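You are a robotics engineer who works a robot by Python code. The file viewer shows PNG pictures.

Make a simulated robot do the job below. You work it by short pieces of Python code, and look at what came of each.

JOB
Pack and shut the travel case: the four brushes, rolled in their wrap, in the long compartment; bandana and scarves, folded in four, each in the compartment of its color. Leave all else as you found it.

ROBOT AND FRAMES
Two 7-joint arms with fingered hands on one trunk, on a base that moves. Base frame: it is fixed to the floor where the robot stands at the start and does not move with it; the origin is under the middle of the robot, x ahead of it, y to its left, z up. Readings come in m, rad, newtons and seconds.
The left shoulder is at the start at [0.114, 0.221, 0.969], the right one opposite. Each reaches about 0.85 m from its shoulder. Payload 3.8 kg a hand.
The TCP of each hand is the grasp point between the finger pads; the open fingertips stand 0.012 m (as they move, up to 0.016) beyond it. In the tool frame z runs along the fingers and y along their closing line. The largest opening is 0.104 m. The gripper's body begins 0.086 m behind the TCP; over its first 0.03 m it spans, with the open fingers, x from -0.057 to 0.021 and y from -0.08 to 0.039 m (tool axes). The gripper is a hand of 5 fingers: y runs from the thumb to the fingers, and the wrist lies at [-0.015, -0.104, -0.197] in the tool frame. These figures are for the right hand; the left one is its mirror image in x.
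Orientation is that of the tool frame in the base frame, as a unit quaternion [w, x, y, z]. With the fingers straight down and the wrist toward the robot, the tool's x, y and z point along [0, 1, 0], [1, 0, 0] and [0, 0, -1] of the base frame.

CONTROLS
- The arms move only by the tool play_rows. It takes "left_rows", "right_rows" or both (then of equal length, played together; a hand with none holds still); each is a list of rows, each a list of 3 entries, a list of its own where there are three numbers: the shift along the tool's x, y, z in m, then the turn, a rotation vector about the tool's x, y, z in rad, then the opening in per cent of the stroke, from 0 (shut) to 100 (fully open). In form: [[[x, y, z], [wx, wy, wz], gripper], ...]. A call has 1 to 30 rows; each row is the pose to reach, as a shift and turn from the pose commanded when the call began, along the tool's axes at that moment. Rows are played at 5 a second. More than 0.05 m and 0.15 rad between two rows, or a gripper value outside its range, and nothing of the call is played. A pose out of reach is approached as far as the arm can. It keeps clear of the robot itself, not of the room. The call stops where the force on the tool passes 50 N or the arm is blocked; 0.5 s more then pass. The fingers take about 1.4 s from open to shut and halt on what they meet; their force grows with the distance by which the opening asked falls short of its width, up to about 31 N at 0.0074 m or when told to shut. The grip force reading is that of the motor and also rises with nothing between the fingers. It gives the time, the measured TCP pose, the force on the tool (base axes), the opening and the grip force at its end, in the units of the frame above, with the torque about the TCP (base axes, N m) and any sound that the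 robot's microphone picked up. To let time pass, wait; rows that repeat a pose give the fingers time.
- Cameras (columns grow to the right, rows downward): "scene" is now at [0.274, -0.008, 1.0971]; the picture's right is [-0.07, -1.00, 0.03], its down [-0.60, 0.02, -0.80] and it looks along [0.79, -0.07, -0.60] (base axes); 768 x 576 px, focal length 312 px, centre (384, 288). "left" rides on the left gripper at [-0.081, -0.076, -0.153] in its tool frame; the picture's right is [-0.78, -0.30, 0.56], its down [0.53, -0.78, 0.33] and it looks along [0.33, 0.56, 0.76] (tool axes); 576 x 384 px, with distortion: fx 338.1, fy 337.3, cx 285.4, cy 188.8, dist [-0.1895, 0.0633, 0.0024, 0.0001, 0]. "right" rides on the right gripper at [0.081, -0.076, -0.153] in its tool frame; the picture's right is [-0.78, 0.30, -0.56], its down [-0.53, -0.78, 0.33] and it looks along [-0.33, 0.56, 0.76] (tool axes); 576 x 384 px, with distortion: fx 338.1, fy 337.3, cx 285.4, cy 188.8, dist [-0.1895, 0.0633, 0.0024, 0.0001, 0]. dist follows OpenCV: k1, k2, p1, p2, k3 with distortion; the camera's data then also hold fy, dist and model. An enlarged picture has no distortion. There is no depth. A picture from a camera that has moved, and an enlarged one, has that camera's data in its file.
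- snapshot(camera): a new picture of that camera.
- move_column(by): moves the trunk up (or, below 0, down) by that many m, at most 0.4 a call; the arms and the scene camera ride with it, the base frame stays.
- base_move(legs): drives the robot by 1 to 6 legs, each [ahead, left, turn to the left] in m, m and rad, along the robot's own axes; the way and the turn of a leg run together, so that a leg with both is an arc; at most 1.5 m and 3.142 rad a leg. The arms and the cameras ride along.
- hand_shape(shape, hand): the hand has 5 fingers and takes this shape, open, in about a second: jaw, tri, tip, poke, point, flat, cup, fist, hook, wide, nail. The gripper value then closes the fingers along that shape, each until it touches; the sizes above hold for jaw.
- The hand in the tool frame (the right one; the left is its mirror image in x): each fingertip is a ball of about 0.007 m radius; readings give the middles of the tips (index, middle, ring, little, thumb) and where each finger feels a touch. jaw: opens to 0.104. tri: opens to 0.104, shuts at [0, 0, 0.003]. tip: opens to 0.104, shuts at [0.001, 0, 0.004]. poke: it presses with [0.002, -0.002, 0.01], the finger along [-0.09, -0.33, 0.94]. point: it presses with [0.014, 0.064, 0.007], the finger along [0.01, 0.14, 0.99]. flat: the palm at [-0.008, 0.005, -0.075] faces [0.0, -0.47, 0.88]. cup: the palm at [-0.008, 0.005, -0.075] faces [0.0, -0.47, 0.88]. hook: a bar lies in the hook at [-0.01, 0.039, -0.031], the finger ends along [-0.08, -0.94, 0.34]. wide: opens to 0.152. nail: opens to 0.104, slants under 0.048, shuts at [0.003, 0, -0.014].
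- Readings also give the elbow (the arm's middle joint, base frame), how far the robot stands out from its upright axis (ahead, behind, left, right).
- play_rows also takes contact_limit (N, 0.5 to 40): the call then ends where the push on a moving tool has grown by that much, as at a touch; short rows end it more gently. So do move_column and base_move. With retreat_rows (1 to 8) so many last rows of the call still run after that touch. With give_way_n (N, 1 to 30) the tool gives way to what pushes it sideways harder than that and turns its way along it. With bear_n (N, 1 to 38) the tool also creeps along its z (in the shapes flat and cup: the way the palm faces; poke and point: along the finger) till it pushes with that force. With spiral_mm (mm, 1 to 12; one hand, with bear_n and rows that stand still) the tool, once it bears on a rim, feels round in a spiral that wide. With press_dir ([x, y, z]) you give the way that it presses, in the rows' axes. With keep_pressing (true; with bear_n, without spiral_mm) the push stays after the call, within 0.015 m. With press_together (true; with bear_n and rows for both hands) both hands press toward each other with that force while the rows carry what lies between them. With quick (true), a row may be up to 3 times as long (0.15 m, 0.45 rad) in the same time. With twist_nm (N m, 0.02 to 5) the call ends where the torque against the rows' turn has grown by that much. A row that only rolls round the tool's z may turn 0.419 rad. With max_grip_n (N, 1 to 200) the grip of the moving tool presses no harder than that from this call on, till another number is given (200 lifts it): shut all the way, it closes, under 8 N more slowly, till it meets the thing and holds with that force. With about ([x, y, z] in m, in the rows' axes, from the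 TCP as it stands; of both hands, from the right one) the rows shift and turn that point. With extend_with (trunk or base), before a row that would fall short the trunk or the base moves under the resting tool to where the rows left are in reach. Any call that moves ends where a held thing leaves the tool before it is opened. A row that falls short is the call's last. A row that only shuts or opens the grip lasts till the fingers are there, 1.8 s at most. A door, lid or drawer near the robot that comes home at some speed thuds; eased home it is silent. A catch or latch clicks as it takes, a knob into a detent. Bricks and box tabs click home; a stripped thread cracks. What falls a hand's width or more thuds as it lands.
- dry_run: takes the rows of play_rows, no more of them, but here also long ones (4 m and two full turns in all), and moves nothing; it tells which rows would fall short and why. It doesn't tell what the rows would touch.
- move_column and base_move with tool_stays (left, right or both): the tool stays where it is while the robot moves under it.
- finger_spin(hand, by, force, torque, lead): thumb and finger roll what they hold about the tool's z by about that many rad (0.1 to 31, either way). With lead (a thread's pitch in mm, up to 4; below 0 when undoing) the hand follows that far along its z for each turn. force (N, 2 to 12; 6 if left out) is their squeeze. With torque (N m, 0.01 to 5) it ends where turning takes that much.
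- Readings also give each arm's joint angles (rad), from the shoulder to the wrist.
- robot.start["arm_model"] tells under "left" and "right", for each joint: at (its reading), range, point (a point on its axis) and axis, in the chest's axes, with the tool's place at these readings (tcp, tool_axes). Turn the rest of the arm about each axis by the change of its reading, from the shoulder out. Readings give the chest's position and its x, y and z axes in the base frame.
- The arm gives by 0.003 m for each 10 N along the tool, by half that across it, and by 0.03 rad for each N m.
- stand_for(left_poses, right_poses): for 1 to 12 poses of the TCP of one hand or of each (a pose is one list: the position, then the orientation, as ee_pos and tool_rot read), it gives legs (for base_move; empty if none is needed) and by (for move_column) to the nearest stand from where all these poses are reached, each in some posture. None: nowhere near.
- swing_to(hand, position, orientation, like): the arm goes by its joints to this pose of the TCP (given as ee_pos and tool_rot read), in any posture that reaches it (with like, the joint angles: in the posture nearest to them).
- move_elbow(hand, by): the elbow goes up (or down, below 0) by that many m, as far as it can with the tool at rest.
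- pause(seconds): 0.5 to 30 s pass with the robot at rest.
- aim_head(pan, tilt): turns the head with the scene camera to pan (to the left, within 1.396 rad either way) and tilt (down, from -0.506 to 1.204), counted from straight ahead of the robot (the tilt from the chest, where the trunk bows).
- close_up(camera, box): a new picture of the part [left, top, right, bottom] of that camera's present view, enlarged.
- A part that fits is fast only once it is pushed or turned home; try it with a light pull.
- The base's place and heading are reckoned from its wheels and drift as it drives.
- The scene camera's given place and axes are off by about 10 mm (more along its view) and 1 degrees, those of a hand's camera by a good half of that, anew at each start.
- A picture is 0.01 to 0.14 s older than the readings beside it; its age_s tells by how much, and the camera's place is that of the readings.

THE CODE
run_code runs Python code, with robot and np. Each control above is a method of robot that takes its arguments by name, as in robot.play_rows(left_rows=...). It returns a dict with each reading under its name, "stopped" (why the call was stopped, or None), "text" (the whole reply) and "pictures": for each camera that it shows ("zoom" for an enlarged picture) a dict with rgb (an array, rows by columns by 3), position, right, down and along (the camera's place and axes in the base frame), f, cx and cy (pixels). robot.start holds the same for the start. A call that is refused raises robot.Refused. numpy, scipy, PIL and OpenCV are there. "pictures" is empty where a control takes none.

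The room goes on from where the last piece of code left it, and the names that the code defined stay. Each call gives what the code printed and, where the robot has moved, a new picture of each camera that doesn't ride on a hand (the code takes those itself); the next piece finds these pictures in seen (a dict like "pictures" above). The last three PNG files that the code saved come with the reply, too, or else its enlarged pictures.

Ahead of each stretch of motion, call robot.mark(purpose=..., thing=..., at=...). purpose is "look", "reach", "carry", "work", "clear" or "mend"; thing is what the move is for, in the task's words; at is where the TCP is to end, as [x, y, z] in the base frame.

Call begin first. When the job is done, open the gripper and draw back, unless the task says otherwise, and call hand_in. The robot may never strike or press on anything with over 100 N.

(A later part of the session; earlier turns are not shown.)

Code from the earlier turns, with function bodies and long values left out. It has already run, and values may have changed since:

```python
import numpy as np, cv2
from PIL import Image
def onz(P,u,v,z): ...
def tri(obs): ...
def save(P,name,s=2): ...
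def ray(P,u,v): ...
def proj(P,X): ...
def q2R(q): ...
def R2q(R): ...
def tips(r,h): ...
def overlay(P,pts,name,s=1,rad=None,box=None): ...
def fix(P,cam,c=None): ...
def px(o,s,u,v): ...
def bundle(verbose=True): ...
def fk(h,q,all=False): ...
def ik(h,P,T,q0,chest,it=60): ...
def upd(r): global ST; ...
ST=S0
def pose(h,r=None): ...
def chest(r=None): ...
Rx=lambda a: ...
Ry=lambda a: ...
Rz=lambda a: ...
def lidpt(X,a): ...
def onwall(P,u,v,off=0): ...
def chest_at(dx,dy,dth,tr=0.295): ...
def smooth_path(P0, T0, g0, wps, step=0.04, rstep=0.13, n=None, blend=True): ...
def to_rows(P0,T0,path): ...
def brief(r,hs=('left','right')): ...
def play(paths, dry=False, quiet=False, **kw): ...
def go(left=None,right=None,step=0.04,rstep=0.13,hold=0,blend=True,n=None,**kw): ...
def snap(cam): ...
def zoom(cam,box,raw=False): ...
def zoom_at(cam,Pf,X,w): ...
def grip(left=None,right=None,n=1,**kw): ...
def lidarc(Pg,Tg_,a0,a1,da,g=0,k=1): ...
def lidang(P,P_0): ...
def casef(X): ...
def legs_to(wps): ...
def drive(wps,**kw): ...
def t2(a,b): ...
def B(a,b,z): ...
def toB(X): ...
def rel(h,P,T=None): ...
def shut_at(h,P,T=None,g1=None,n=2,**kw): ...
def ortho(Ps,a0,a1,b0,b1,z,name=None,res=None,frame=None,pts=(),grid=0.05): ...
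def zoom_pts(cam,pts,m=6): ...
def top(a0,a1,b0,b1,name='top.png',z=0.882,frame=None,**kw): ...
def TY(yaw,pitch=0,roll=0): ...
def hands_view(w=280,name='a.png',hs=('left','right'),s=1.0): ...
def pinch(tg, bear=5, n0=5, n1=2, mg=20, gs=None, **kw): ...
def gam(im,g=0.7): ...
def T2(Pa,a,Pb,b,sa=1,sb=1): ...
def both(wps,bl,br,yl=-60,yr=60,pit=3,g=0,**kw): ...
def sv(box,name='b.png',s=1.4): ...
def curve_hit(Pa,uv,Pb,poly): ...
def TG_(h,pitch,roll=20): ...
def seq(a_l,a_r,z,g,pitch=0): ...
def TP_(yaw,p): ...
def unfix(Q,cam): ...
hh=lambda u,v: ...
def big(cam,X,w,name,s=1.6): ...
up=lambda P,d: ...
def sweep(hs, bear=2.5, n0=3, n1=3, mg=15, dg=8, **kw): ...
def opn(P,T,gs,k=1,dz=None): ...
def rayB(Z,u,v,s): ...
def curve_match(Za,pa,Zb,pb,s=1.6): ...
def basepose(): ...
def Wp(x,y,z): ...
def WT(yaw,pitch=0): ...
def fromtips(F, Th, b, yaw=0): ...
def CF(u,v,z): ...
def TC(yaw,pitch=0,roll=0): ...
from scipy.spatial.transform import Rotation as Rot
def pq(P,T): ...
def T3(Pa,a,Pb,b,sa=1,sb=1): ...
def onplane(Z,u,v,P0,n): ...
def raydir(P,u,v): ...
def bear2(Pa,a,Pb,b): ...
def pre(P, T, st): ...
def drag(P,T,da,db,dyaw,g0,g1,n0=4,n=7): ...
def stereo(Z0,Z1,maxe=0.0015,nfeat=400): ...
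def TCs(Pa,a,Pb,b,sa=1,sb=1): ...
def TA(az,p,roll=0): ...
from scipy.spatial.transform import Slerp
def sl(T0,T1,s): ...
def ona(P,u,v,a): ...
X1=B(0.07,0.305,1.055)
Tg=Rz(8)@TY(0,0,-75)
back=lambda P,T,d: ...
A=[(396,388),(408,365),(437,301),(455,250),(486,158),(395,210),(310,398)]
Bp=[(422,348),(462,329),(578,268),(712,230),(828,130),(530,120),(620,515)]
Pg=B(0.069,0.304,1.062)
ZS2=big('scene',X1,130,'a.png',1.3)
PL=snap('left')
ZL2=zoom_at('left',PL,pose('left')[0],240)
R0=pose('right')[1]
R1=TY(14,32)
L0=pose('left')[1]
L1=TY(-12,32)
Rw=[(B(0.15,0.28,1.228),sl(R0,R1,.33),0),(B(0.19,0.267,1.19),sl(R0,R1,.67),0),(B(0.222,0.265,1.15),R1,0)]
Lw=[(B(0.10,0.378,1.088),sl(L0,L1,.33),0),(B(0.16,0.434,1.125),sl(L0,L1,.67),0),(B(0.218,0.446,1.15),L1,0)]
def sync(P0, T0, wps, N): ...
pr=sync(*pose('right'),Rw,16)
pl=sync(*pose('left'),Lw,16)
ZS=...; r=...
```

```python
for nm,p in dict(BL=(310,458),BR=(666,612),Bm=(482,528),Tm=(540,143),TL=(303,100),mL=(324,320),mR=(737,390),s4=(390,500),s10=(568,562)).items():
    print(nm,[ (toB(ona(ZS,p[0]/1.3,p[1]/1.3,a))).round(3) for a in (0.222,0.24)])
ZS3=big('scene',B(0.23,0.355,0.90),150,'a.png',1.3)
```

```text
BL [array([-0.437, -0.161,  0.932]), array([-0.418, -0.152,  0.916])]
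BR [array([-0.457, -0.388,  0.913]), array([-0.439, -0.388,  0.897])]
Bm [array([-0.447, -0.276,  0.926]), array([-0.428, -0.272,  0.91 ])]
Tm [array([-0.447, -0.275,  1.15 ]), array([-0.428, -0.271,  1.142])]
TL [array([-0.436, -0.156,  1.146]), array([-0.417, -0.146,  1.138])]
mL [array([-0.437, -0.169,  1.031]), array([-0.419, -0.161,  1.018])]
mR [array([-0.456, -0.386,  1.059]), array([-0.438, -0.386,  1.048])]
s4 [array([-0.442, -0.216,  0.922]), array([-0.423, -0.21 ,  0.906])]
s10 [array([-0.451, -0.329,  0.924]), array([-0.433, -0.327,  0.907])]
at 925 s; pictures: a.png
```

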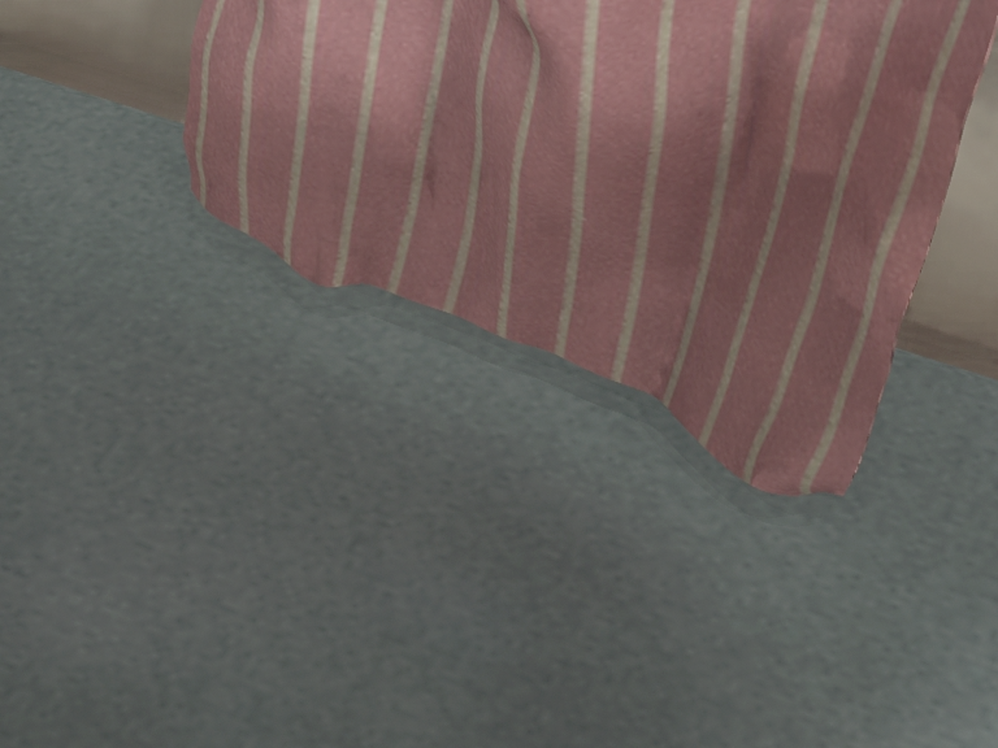

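```python
for nm,p in dict(BL=(310,458),BR=(666,612),Bm=(482,528)).items(): print(nm,ona(ZS,p[0]/1.3,p[1]/1.3,0.24))
bR,bL=0.260,0.451
S=[(0.226,1.128,30),(0.19,1.11,30),(0.13,1.06,28),(0.075,1.005,24)]
Rw=[(B(a,bR,z),TY(14,p),0) for a,z,p in S]
Lw=[(B(a-0.002,bL,z-0.012),TY(-12,p),0) for a,z,p in S]
S2=[(0.115,0.985,16,0.006,0.010),(0.155,0.952,8,0.009,0.007)]
Rw2=[(B(a,bR,z),TY(14,p),0) for a,z,p,da,dz in S2]
Lw2=[(B(a-da,bL,z-dz),TY(-12,p),0) for a,z,p,da,dz in S2]
r=go(left=Lw+Lw2,right=Rw+Rw2,dry=True)
if 'every row' in r['text']:
    robot.mark(purpose='work',thing='pink scarf',at=[float(v) for v in Rw2[-1][0]])
    r=go(left=Lw,right=Rw,step=0.018)
    Zt=top(0.0,0.33,0.17,0.55,'a.png')
    ZS=big('scene',B(0.15,0.355,0.92),240,'b.png',1.3)
```

```text
BL [0.24  0.478 0.916]
BR [0.24  0.241 0.897]
Bm [0.24  0.358 0.91 ]
every row is in reach
left fingertips at the last pose, as now bent (base frame): [[0.751, 1.118, 0.941], [0.753, 1.137, 0.94], [0.751, 1.154, 0.945], [0.753, 1.169, 0.958], [0.746, 1.128, 0.941]]
right fingertips at the last pose, as now bent (base frame): [[0.78, 0.949, 0.949], [0.784, 0.931, 0.95], [0.785, 0.914, 0.952], [0.79, 0.9, 0.966], [0.772, 0.94, 0.952]]
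t 928.6 stopped: None 
  left [0.6751, 1.1206, 0.9933] F [0.2, 0.2, -0.6] w 0.0 gf 18.1 q [0.817, 1.3, -0.984, 2.272, 0.562, -0.658, 0.759] el [0.2025, 1.2837, 1.1548] []
  right [0.6938, 0.933, 1.0065] F [0.7, 0.3, -0.6] w 0.0029 gf 18.0 q [0.901, 0.4, -1.222, 2.229, -0.117, -1.89, 1.169] el [0.6262, 0.5881, 1.0342] []
  NOTE: left joints allow a turn about the tool's z of: [0.349, -1.571] | right joints allow a turn about the tool's z of: [0.175, -4.712]
at 929 s; pictures: scene, a.png, b.png
```

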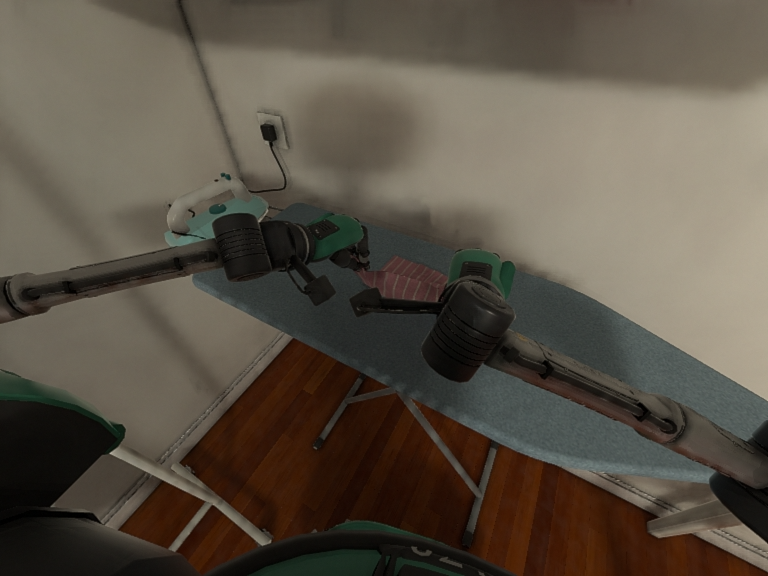

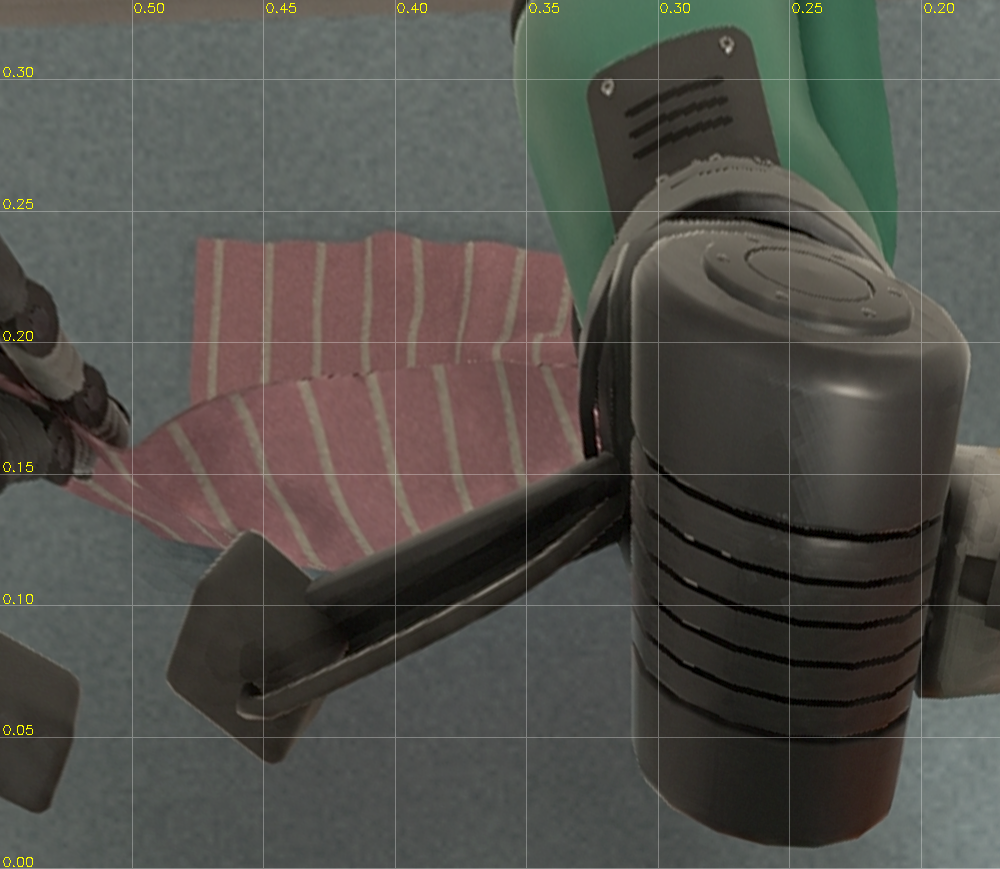

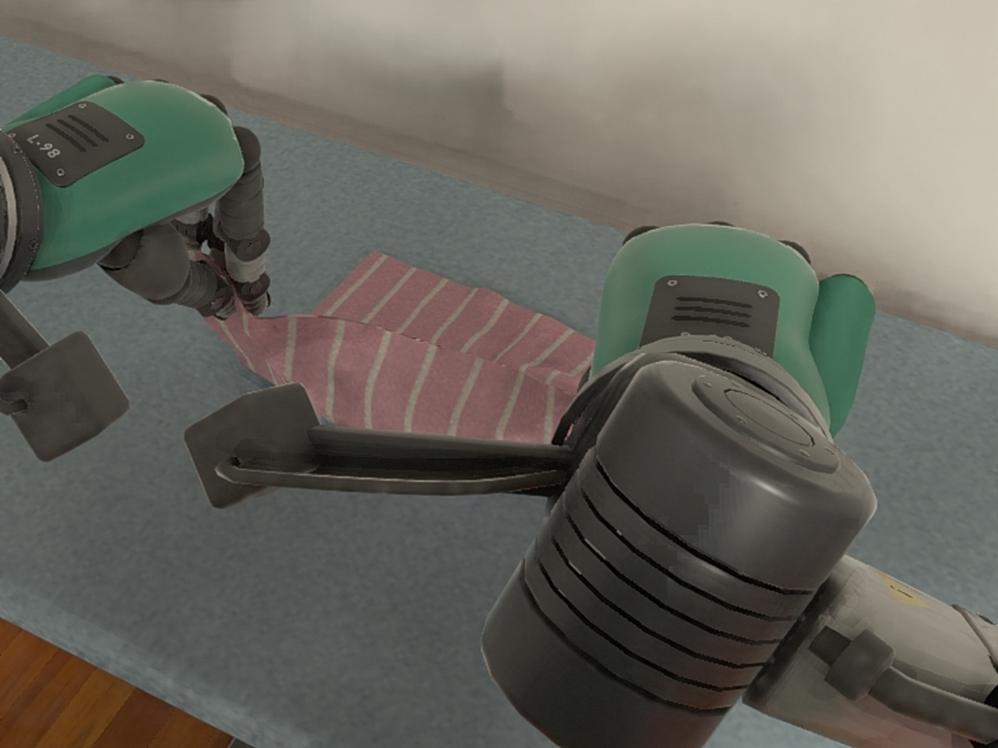

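```python
r=go(left=Lw2,right=Rw2,step=0.018)
Zt=top(0.0,0.33,0.17,0.55,'a.png')
ims=[]
HL=snap('left');HR=snap('right')
Image.fromarray(gam(np.hstack([HL['rgb'],HR['rgb']]))).resize((1728,576),Image.LANCZOS).save('b.png')
```

```text
t 930.7 stopped: None 
  left [0.7491, 1.1278, 0.9447] F [0.1, -0.1, 0.5] w 0.0 gf 18.3 q [1.051, 0.922, -1.112, 1.819, 0.93, -0.892, 0.387] el [0.3096, 1.2638, 1.1185] []
  right [0.7757, 0.939, 0.9509] F [-0.2, 0.4, 0.1] w 0.003 gf 17.8 q [0.876, 0.435, -1.019, 1.922, 0.216, -1.602, 1.072] el [0.6276, 0.5735, 1.0399] []
  NOTE: left joints allow a turn about the tool's z of: [2.967, -2.793] | right joints allow a turn about the tool's z of: [0.698, -3.84]
at 931 s; pictures: scene, a.png, b.png
```

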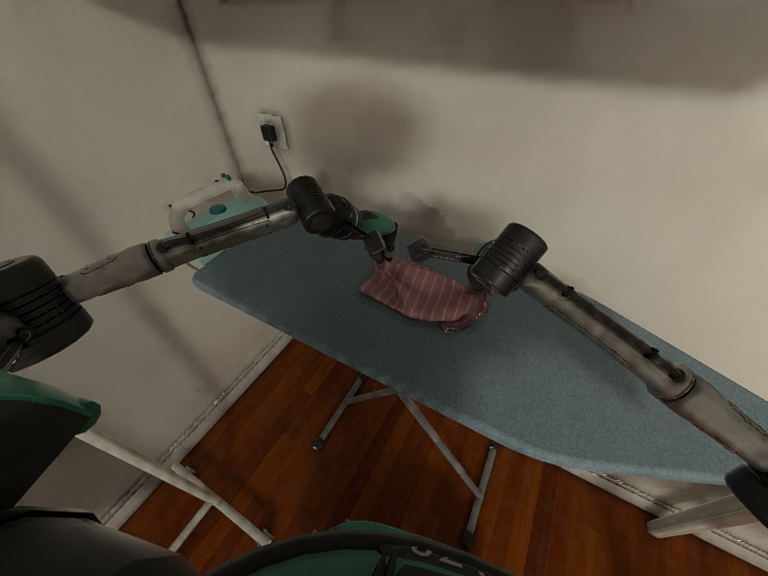

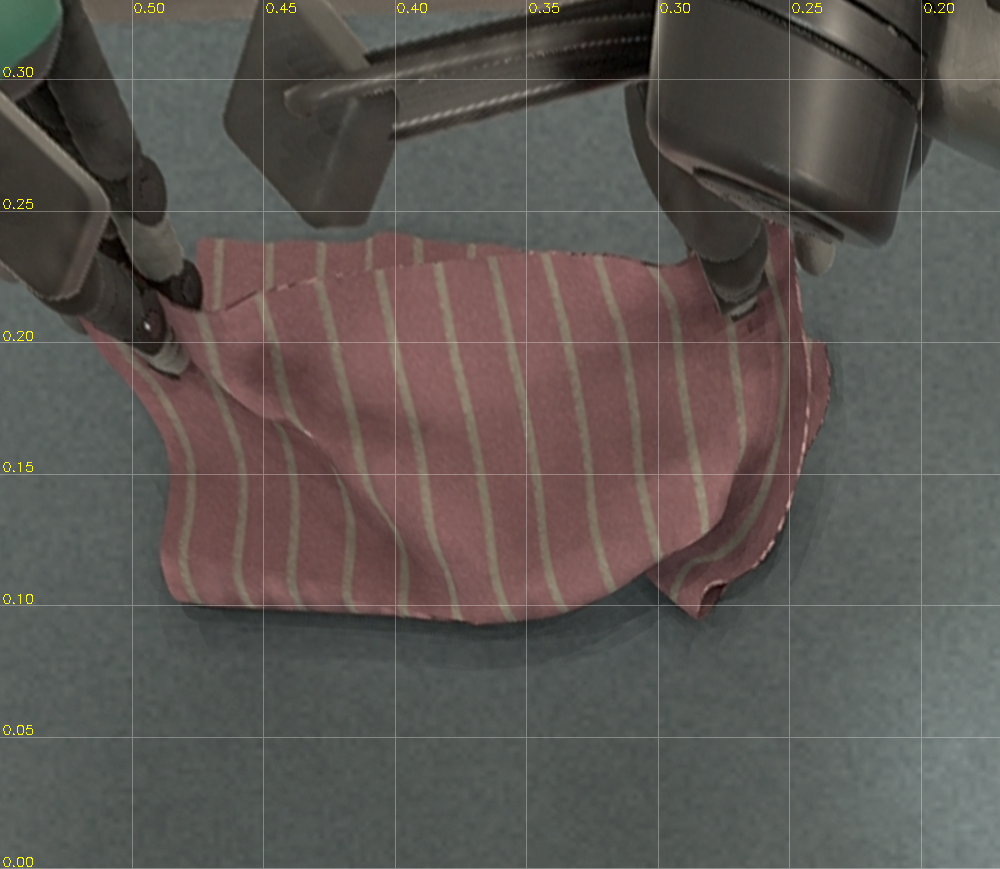

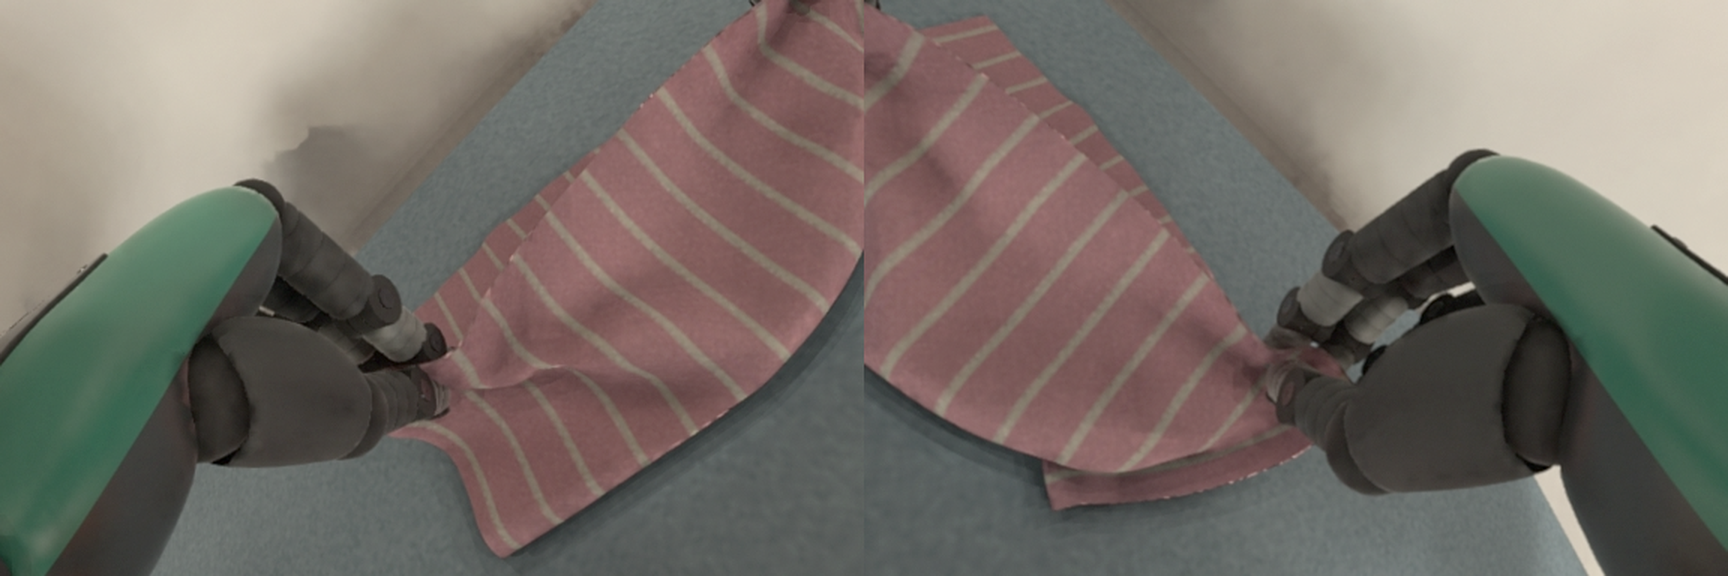

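```python
ZS=big('scene',B(0.15,0.28,0.895),90,'a.png',1.3)
PR=snap('right');ZR=zoom_at('right',PR,B(0.14,0.28,0.89),240)
Image.fromarray(gam(ZR['rgb'])).resize((1152,768),Image.LANCZOS).save('b.png')
```

```text
at 931 s; pictures: a.png, b.png
```

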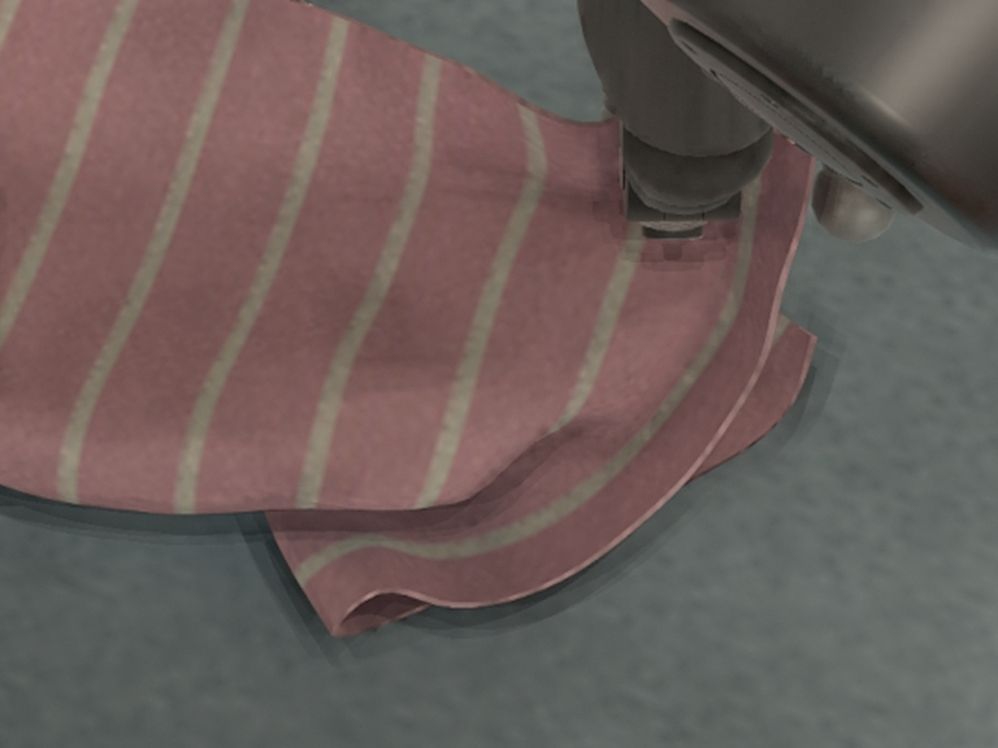

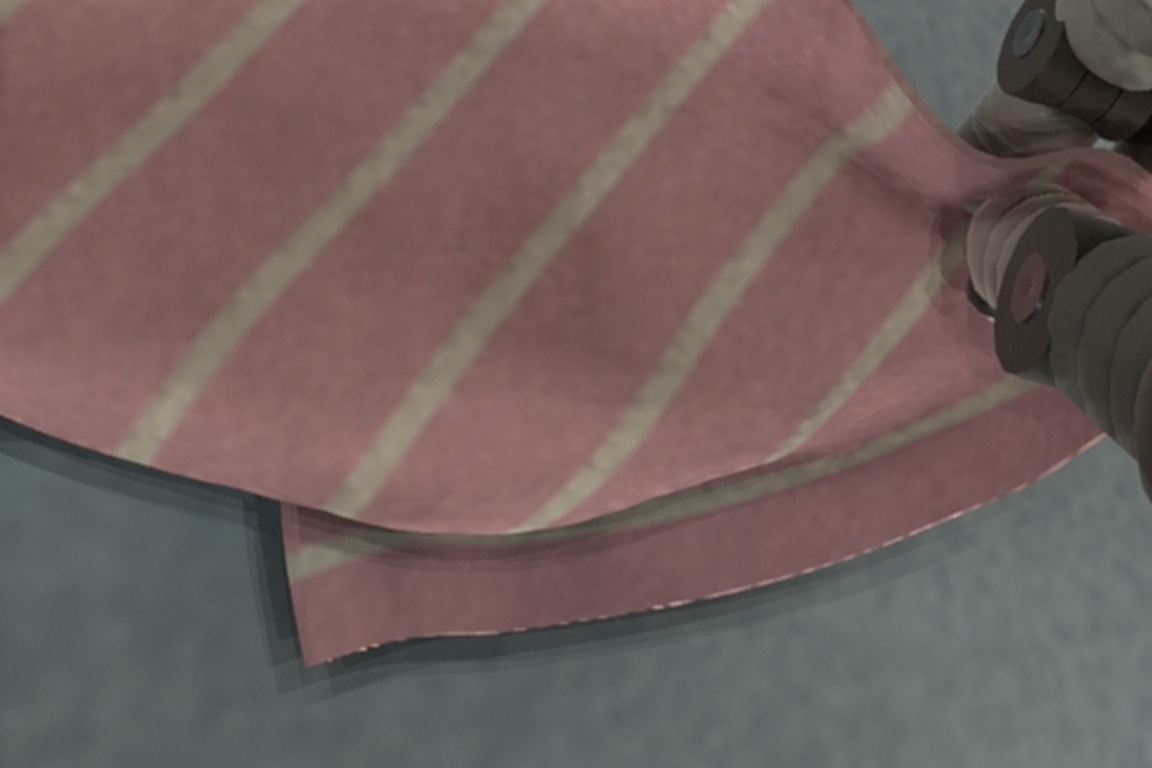

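```python
bR,bL=0.257,0.453
S=[(0.17,1.03,20,0.006,0.008),(0.22,1.11,30,0.002,0.012),(0.275,1.15,36,0.002,0.012)]
mk=lambda S:([(B(a-da,bL,z-dz),TY(-12,p),0) for a,z,p,da,dz in S],[(B(a,bR,z),TY(14,p),0) for a,z,p,da,dz in S])
Lw,Rw=mk(S)
r=go(left=Lw,right=Rw,dry=True)
if 'every row' in r['text']:
    robot.mark(purpose='mend',thing='pink scarf',at=[float(v) for v in Rw[-1][0]])
    r=go(left=Lw,right=Rw,step=0.022)
    ZS=big('scene',B(0.28,0.355,1.02),260,'a.png',1.3)
```

```text
every row is in reach
left fingertips at the last pose, as now bent (base frame): [[0.88, 1.132, 1.136], [0.882, 1.153, 1.137], [0.878, 1.168, 1.142], [0.874, 1.183, 1.154], [0.875, 1.143, 1.134]]
right fingertips at the last pose, as now bent (base frame): [[0.901, 0.956, 1.151], [0.904, 0.938, 1.153], [0.904, 0.921, 1.154], [0.902, 0.906, 1.168], [0.892, 0.946, 1.149]]
t 933.9 stopped: None 
  left [0.8768, 1.1417, 1.1378] F [0.4, -0.6, -1.0] w 0.0 gf 17.9 q [1.255, 0.731, -0.983, 1.607, 0.796, -0.696, 0.354] el [0.3739, 1.2473, 1.1462] []
  right [0.8935, 0.9451, 1.15] F [0.2, -0.4, -0.1] w 0.003 gf 17.3 q [1.199, 0.433, -0.97, 1.812, 0.056, -1.487, 0.908] el [0.6693, 0.5917, 1.1133] []
  NOTE: left joints allow a turn about the tool's z of: [1.745, -2.793] | right joints allow a turn about the tool's z of: [1.571, -3.316]
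at 935 s; pictures: scene, a.png
```

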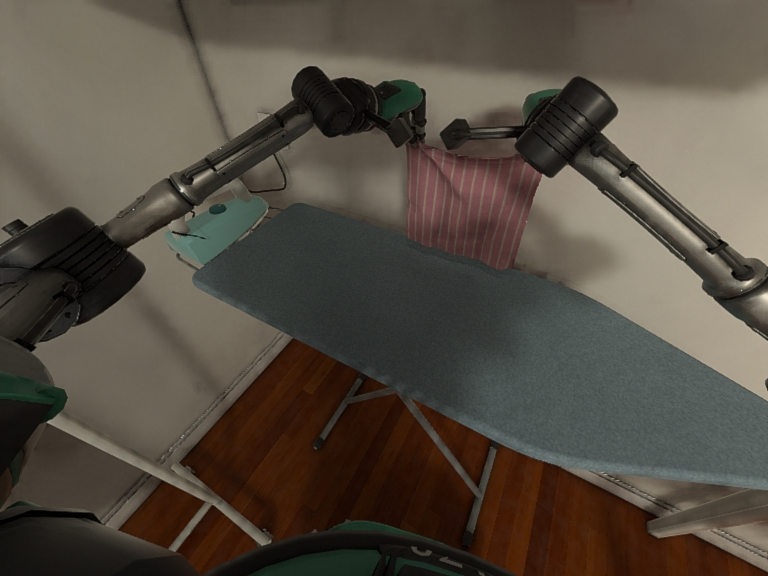

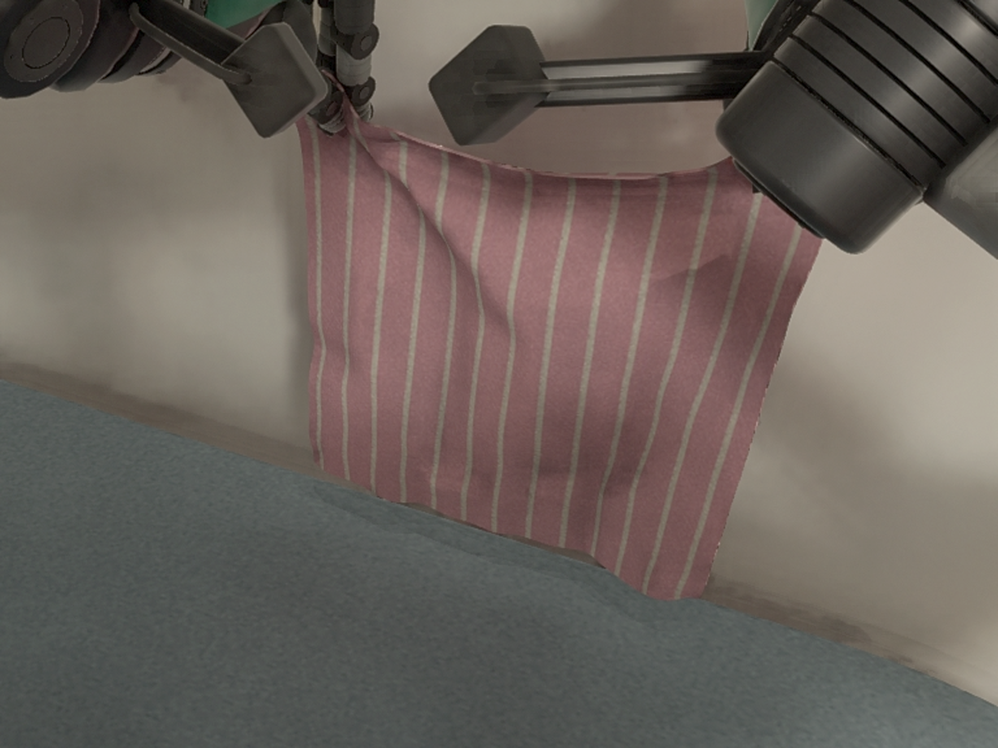

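```python
S=[(0.255,1.125,34,0.002,0.010),(0.215,1.095,32,0.002,0.010),(0.16,1.07,30,0.002,0.010),(0.105,1.045,28,0.002,0.011)]
Lw,Rw=mk(S)
r=go(left=Lw,right=Rw,dry=True)
if 'every row' in r['text']:
    robot.mark(purpose='work',thing='pink scarf',at=[float(v) for v in Rw[-1][0]])
    r=go(left=Lw,right=Rw,step=0.016)
    Zt=top(0.0,0.33,0.17,0.55,'a.png')
    HL=snap('left');HR=snap('right')
    Image.fromarray(gam(np.hstack([HL['rgb'],HR['rgb']]))).resize((1728,576),Image.LANCZOS).save('b.png')
```

```text
every row is in reach
left fingertips at the last pose, as now bent (base frame): [[0.709, 1.117, 1.031], [0.711, 1.137, 1.032], [0.708, 1.153, 1.037], [0.705, 1.168, 1.05], [0.705, 1.127, 1.03]]
right fingertips at the last pose, as now bent (base frame): [[0.733, 0.942, 1.044], [0.736, 0.924, 1.046], [0.736, 0.907, 1.048], [0.737, 0.892, 1.062], [0.724, 0.933, 1.044]]
t 940.4 stopped: None 
  left [0.7046, 1.1245, 1.0351] F [1.0, 0.3, -0.1] w 0.0 gf 18.3 q [0.885, 1.237, -0.939, 2.222, 0.618, -0.677, 0.702] el [0.2234, 1.2843, 1.1498] []
  right [0.7259, 0.9319, 1.0429] F [0.4, 0.3, -0.3] w 0.003 gf 18.0 q [0.958, 0.419, -1.162, 2.217, -0.105, -1.852, 1.103] el [0.6358, 0.5816, 1.0508] []
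  NOTE: left joints allow a turn about the tool's z of: [3.665, -1.571] | right joints allow a turn about the tool's z of: [0.873, -4.538]
at 941 s; pictures: scene, a.png, b.png
```

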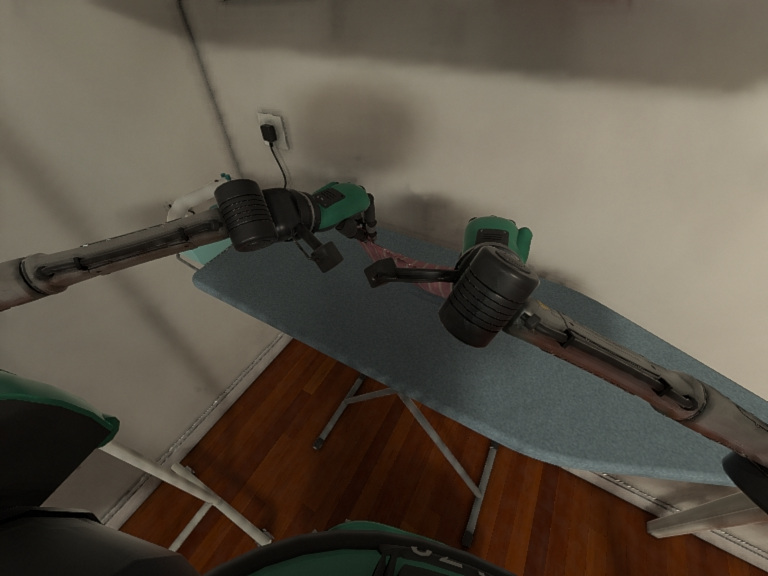

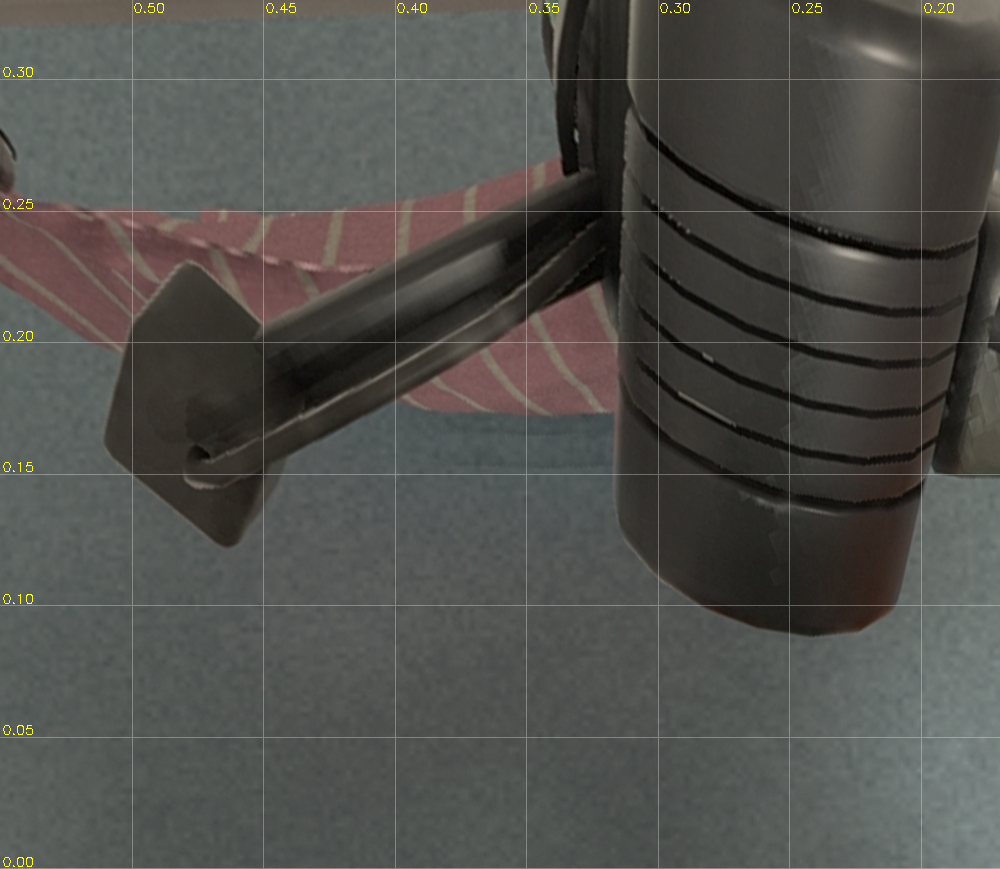

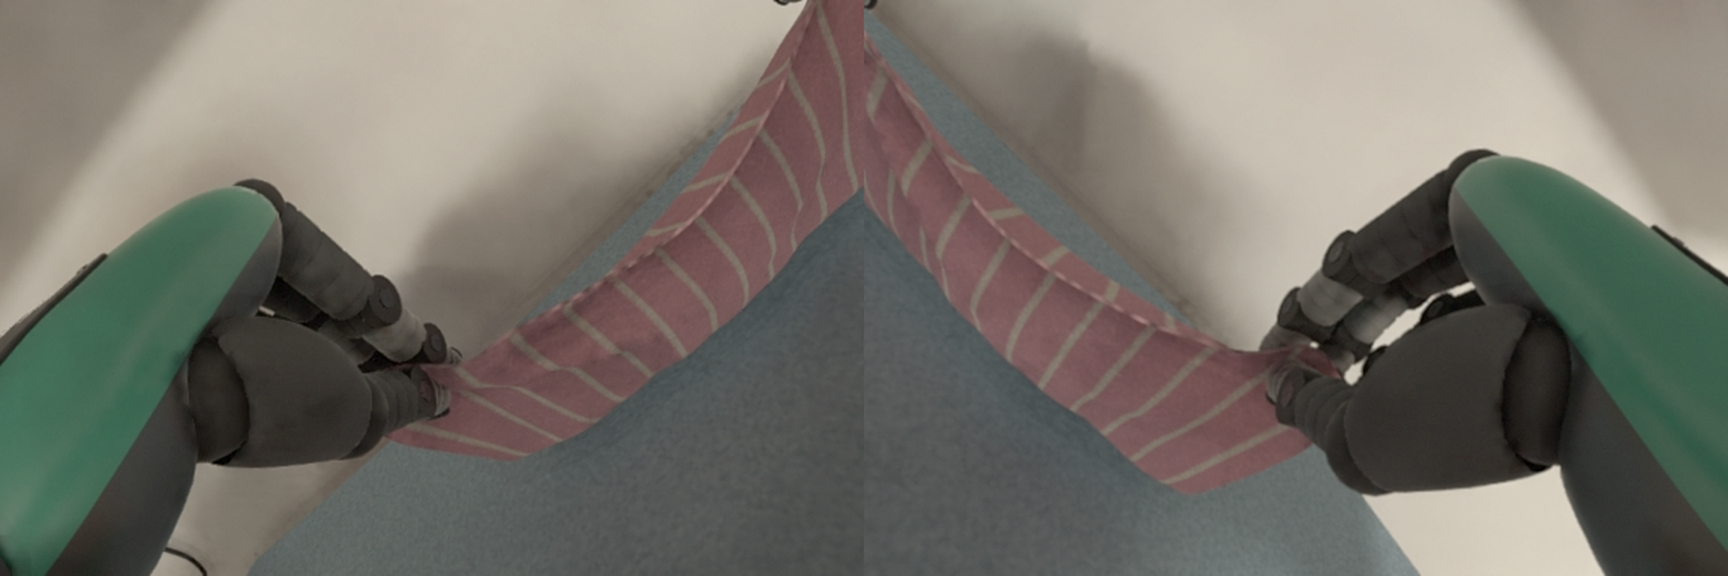

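```python
S=[(0.075,1.005,24,0.002,0.012),(0.115,0.985,14,0.006,0.010),(0.16,0.955,4,0.009,0.007)]
Lw,Rw=mk(S)
r=go(left=Lw,right=Rw,dry=True)
if 'every row' in r['text']:
    r=go(left=Lw,right=Rw,step=0.016)
    Zt=top(0.0,0.33,0.17,0.55,'a.png')
    HL=snap('left');HR=snap('right')
    Image.fromarray(gam(np.hstack([HL['rgb'],HR['rgb']]))).resize((1728,576),Image.LANCZOS).save('b.png')
```

```text
every row is in reach
left fingertips at the last pose, as now bent (base frame): [[0.757, 1.123, 0.943], [0.759, 1.143, 0.943], [0.758, 1.159, 0.948], [0.761, 1.174, 0.96], [0.752, 1.133, 0.944]]
right fingertips at the last pose, as now bent (base frame): [[0.786, 0.945, 0.954], [0.79, 0.928, 0.955], [0.791, 0.911, 0.957], [0.797, 0.897, 0.97], [0.778, 0.936, 0.957]]
t 943.4 stopped: None 
  left [0.754, 1.1318, 0.9467] F [-0.3, -0.1, -0.6] w 0.0 gf 17.8 q [1.061, 0.864, -1.068, 1.747, 0.993, -0.984, 0.319] el [0.3222, 1.2569, 1.1178] []
  right [0.7786, 0.9363, 0.9565] F [-0.4, -0.5, -0.2] w 0.003 gf 17.6 q [0.89, 0.414, -0.969, 1.885, 0.293, -1.637, 1.028] el [0.6286, 0.5803, 1.0435] []
  NOTE: left joints allow a turn about the tool's z of: [2.094, -3.142] | right joints allow a turn about the tool's z of: [1.92, -3.665]
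at 944 s; pictures: scene, a.png, b.png
```

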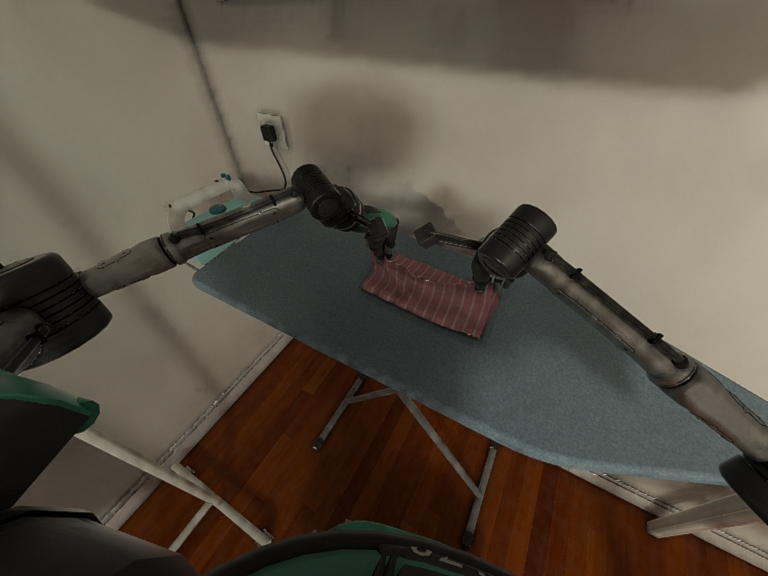

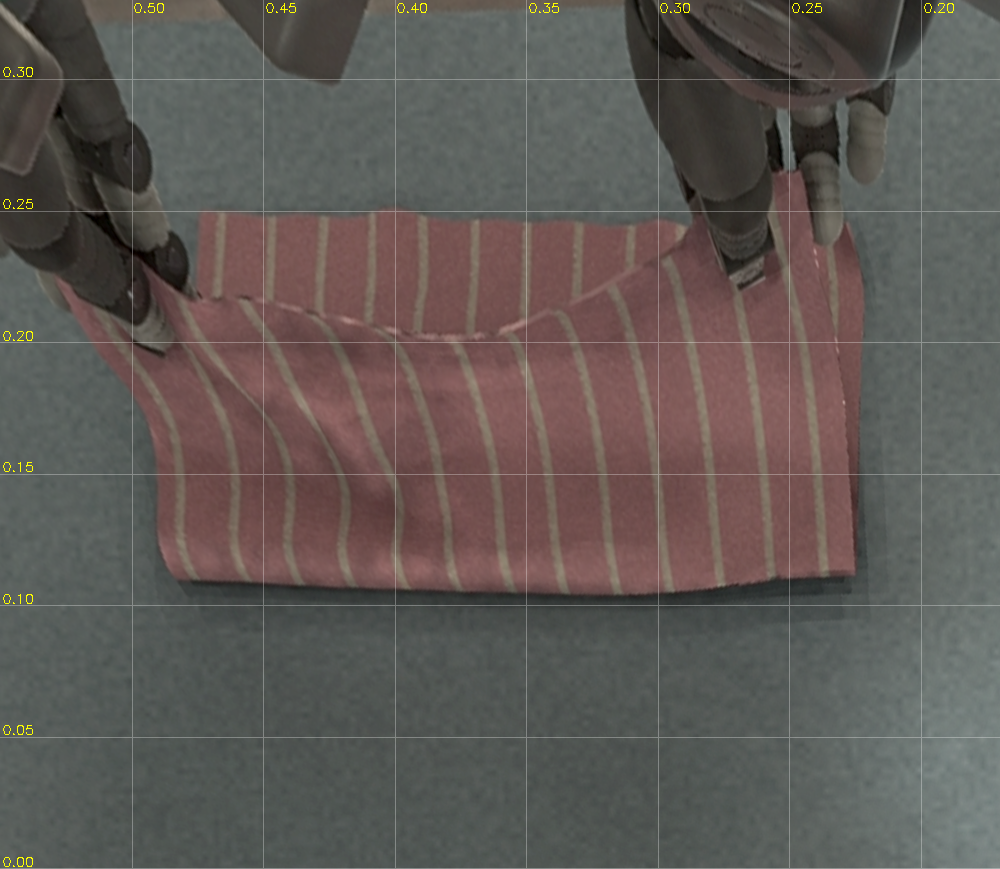

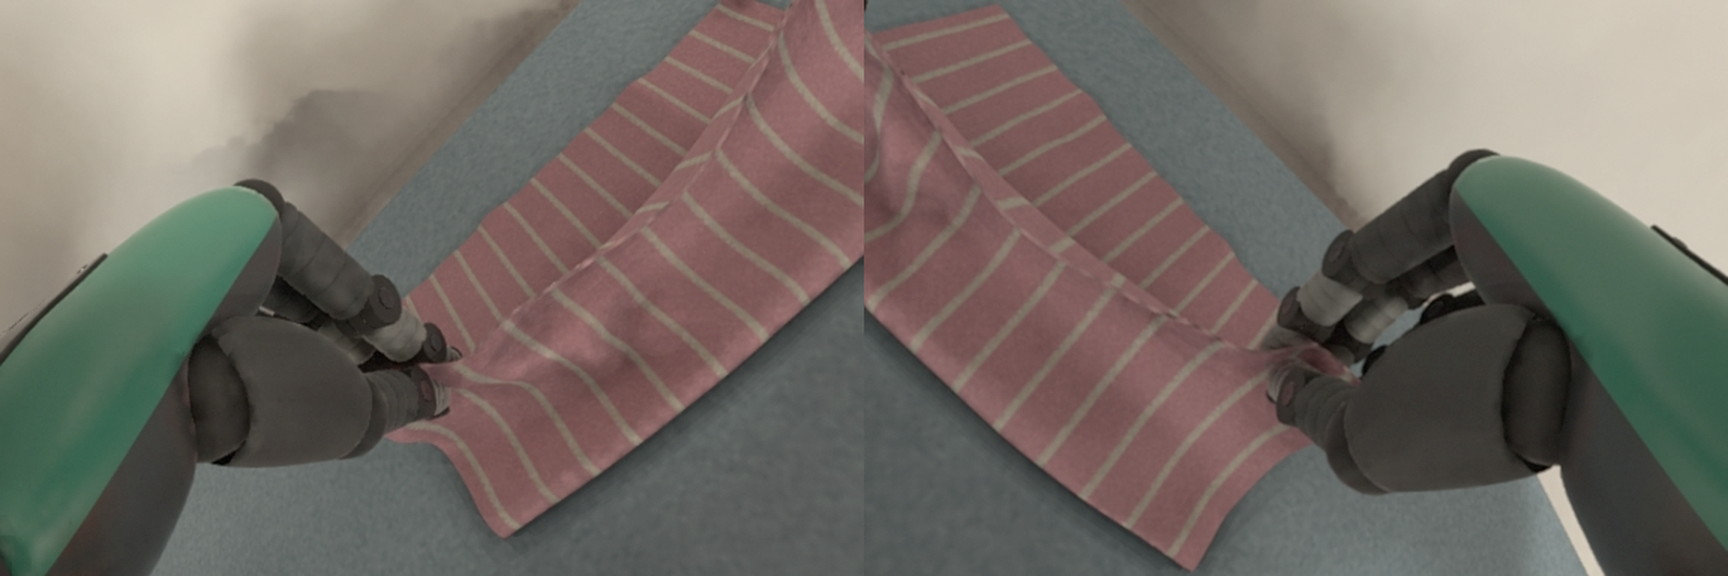

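```python
bR,bL=0.251,0.451
for pe in (-18,-12,-6):
    S=[(0.198,0.928,pe*0.6,0.006,0.004),(0.223,0.905,pe,0.004,0.0)]
    Lw,Rw=mk(S)
    r=go(left=Lw,right=Rw,dry=True)
    if 'every row' in r['text']: break
print(pe)
if 'every row' in r['text']:
    r=go(left=Lw,right=Rw,step=0.014)
    Zt=top(0.0,0.33,0.17,0.55,'a.png')
    HL=snap('left');HR=snap('right')
    Image.fromarray(gam(np.hstack([HL['rgb'],HR['rgb']]))).resize((1728,576),Image.LANCZOS).save('b.png')
```

```text
every row is in reach
left fingertips at the last pose, as now bent (base frame): [[0.823, 1.126, 0.901], [0.825, 1.147, 0.899], [0.825, 1.162, 0.904], [0.833, 1.178, 0.914], [0.819, 1.136, 0.903]]
right fingertips at the last pose, as now bent (base frame): [[0.849, 0.945, 0.9], [0.853, 0.927, 0.9], [0.855, 0.911, 0.902], [0.866, 0.897, 0.912], [0.843, 0.936, 0.906]]
-18
t 945.6 stopped: None 
  left [0.8226, 1.1361, 0.9063] F [0.0, 0.3, 0.1] w 0.0 gf 18.0 q [1.29, 0.337, -1.127, 0.866, 1.194, -1.253, -0.042] el [0.4528, 1.1677, 1.1332] []
  right [0.8441, 0.9357, 0.9064] F [-1.4, 0.2, -0.2] w 0.003 gf 18.4 q [0.99, 0.284, -0.822, 1.318, 0.634, -1.522, 0.737] el [0.6405, 0.6211, 1.0606] []
  NOTE: left joints allow a turn about the tool's z of: [0.349, -1.396] | right joints allow a turn about the tool's z of: [1.222, -1.396]
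at 946 s; pictures: scene, a.png, b.png
```

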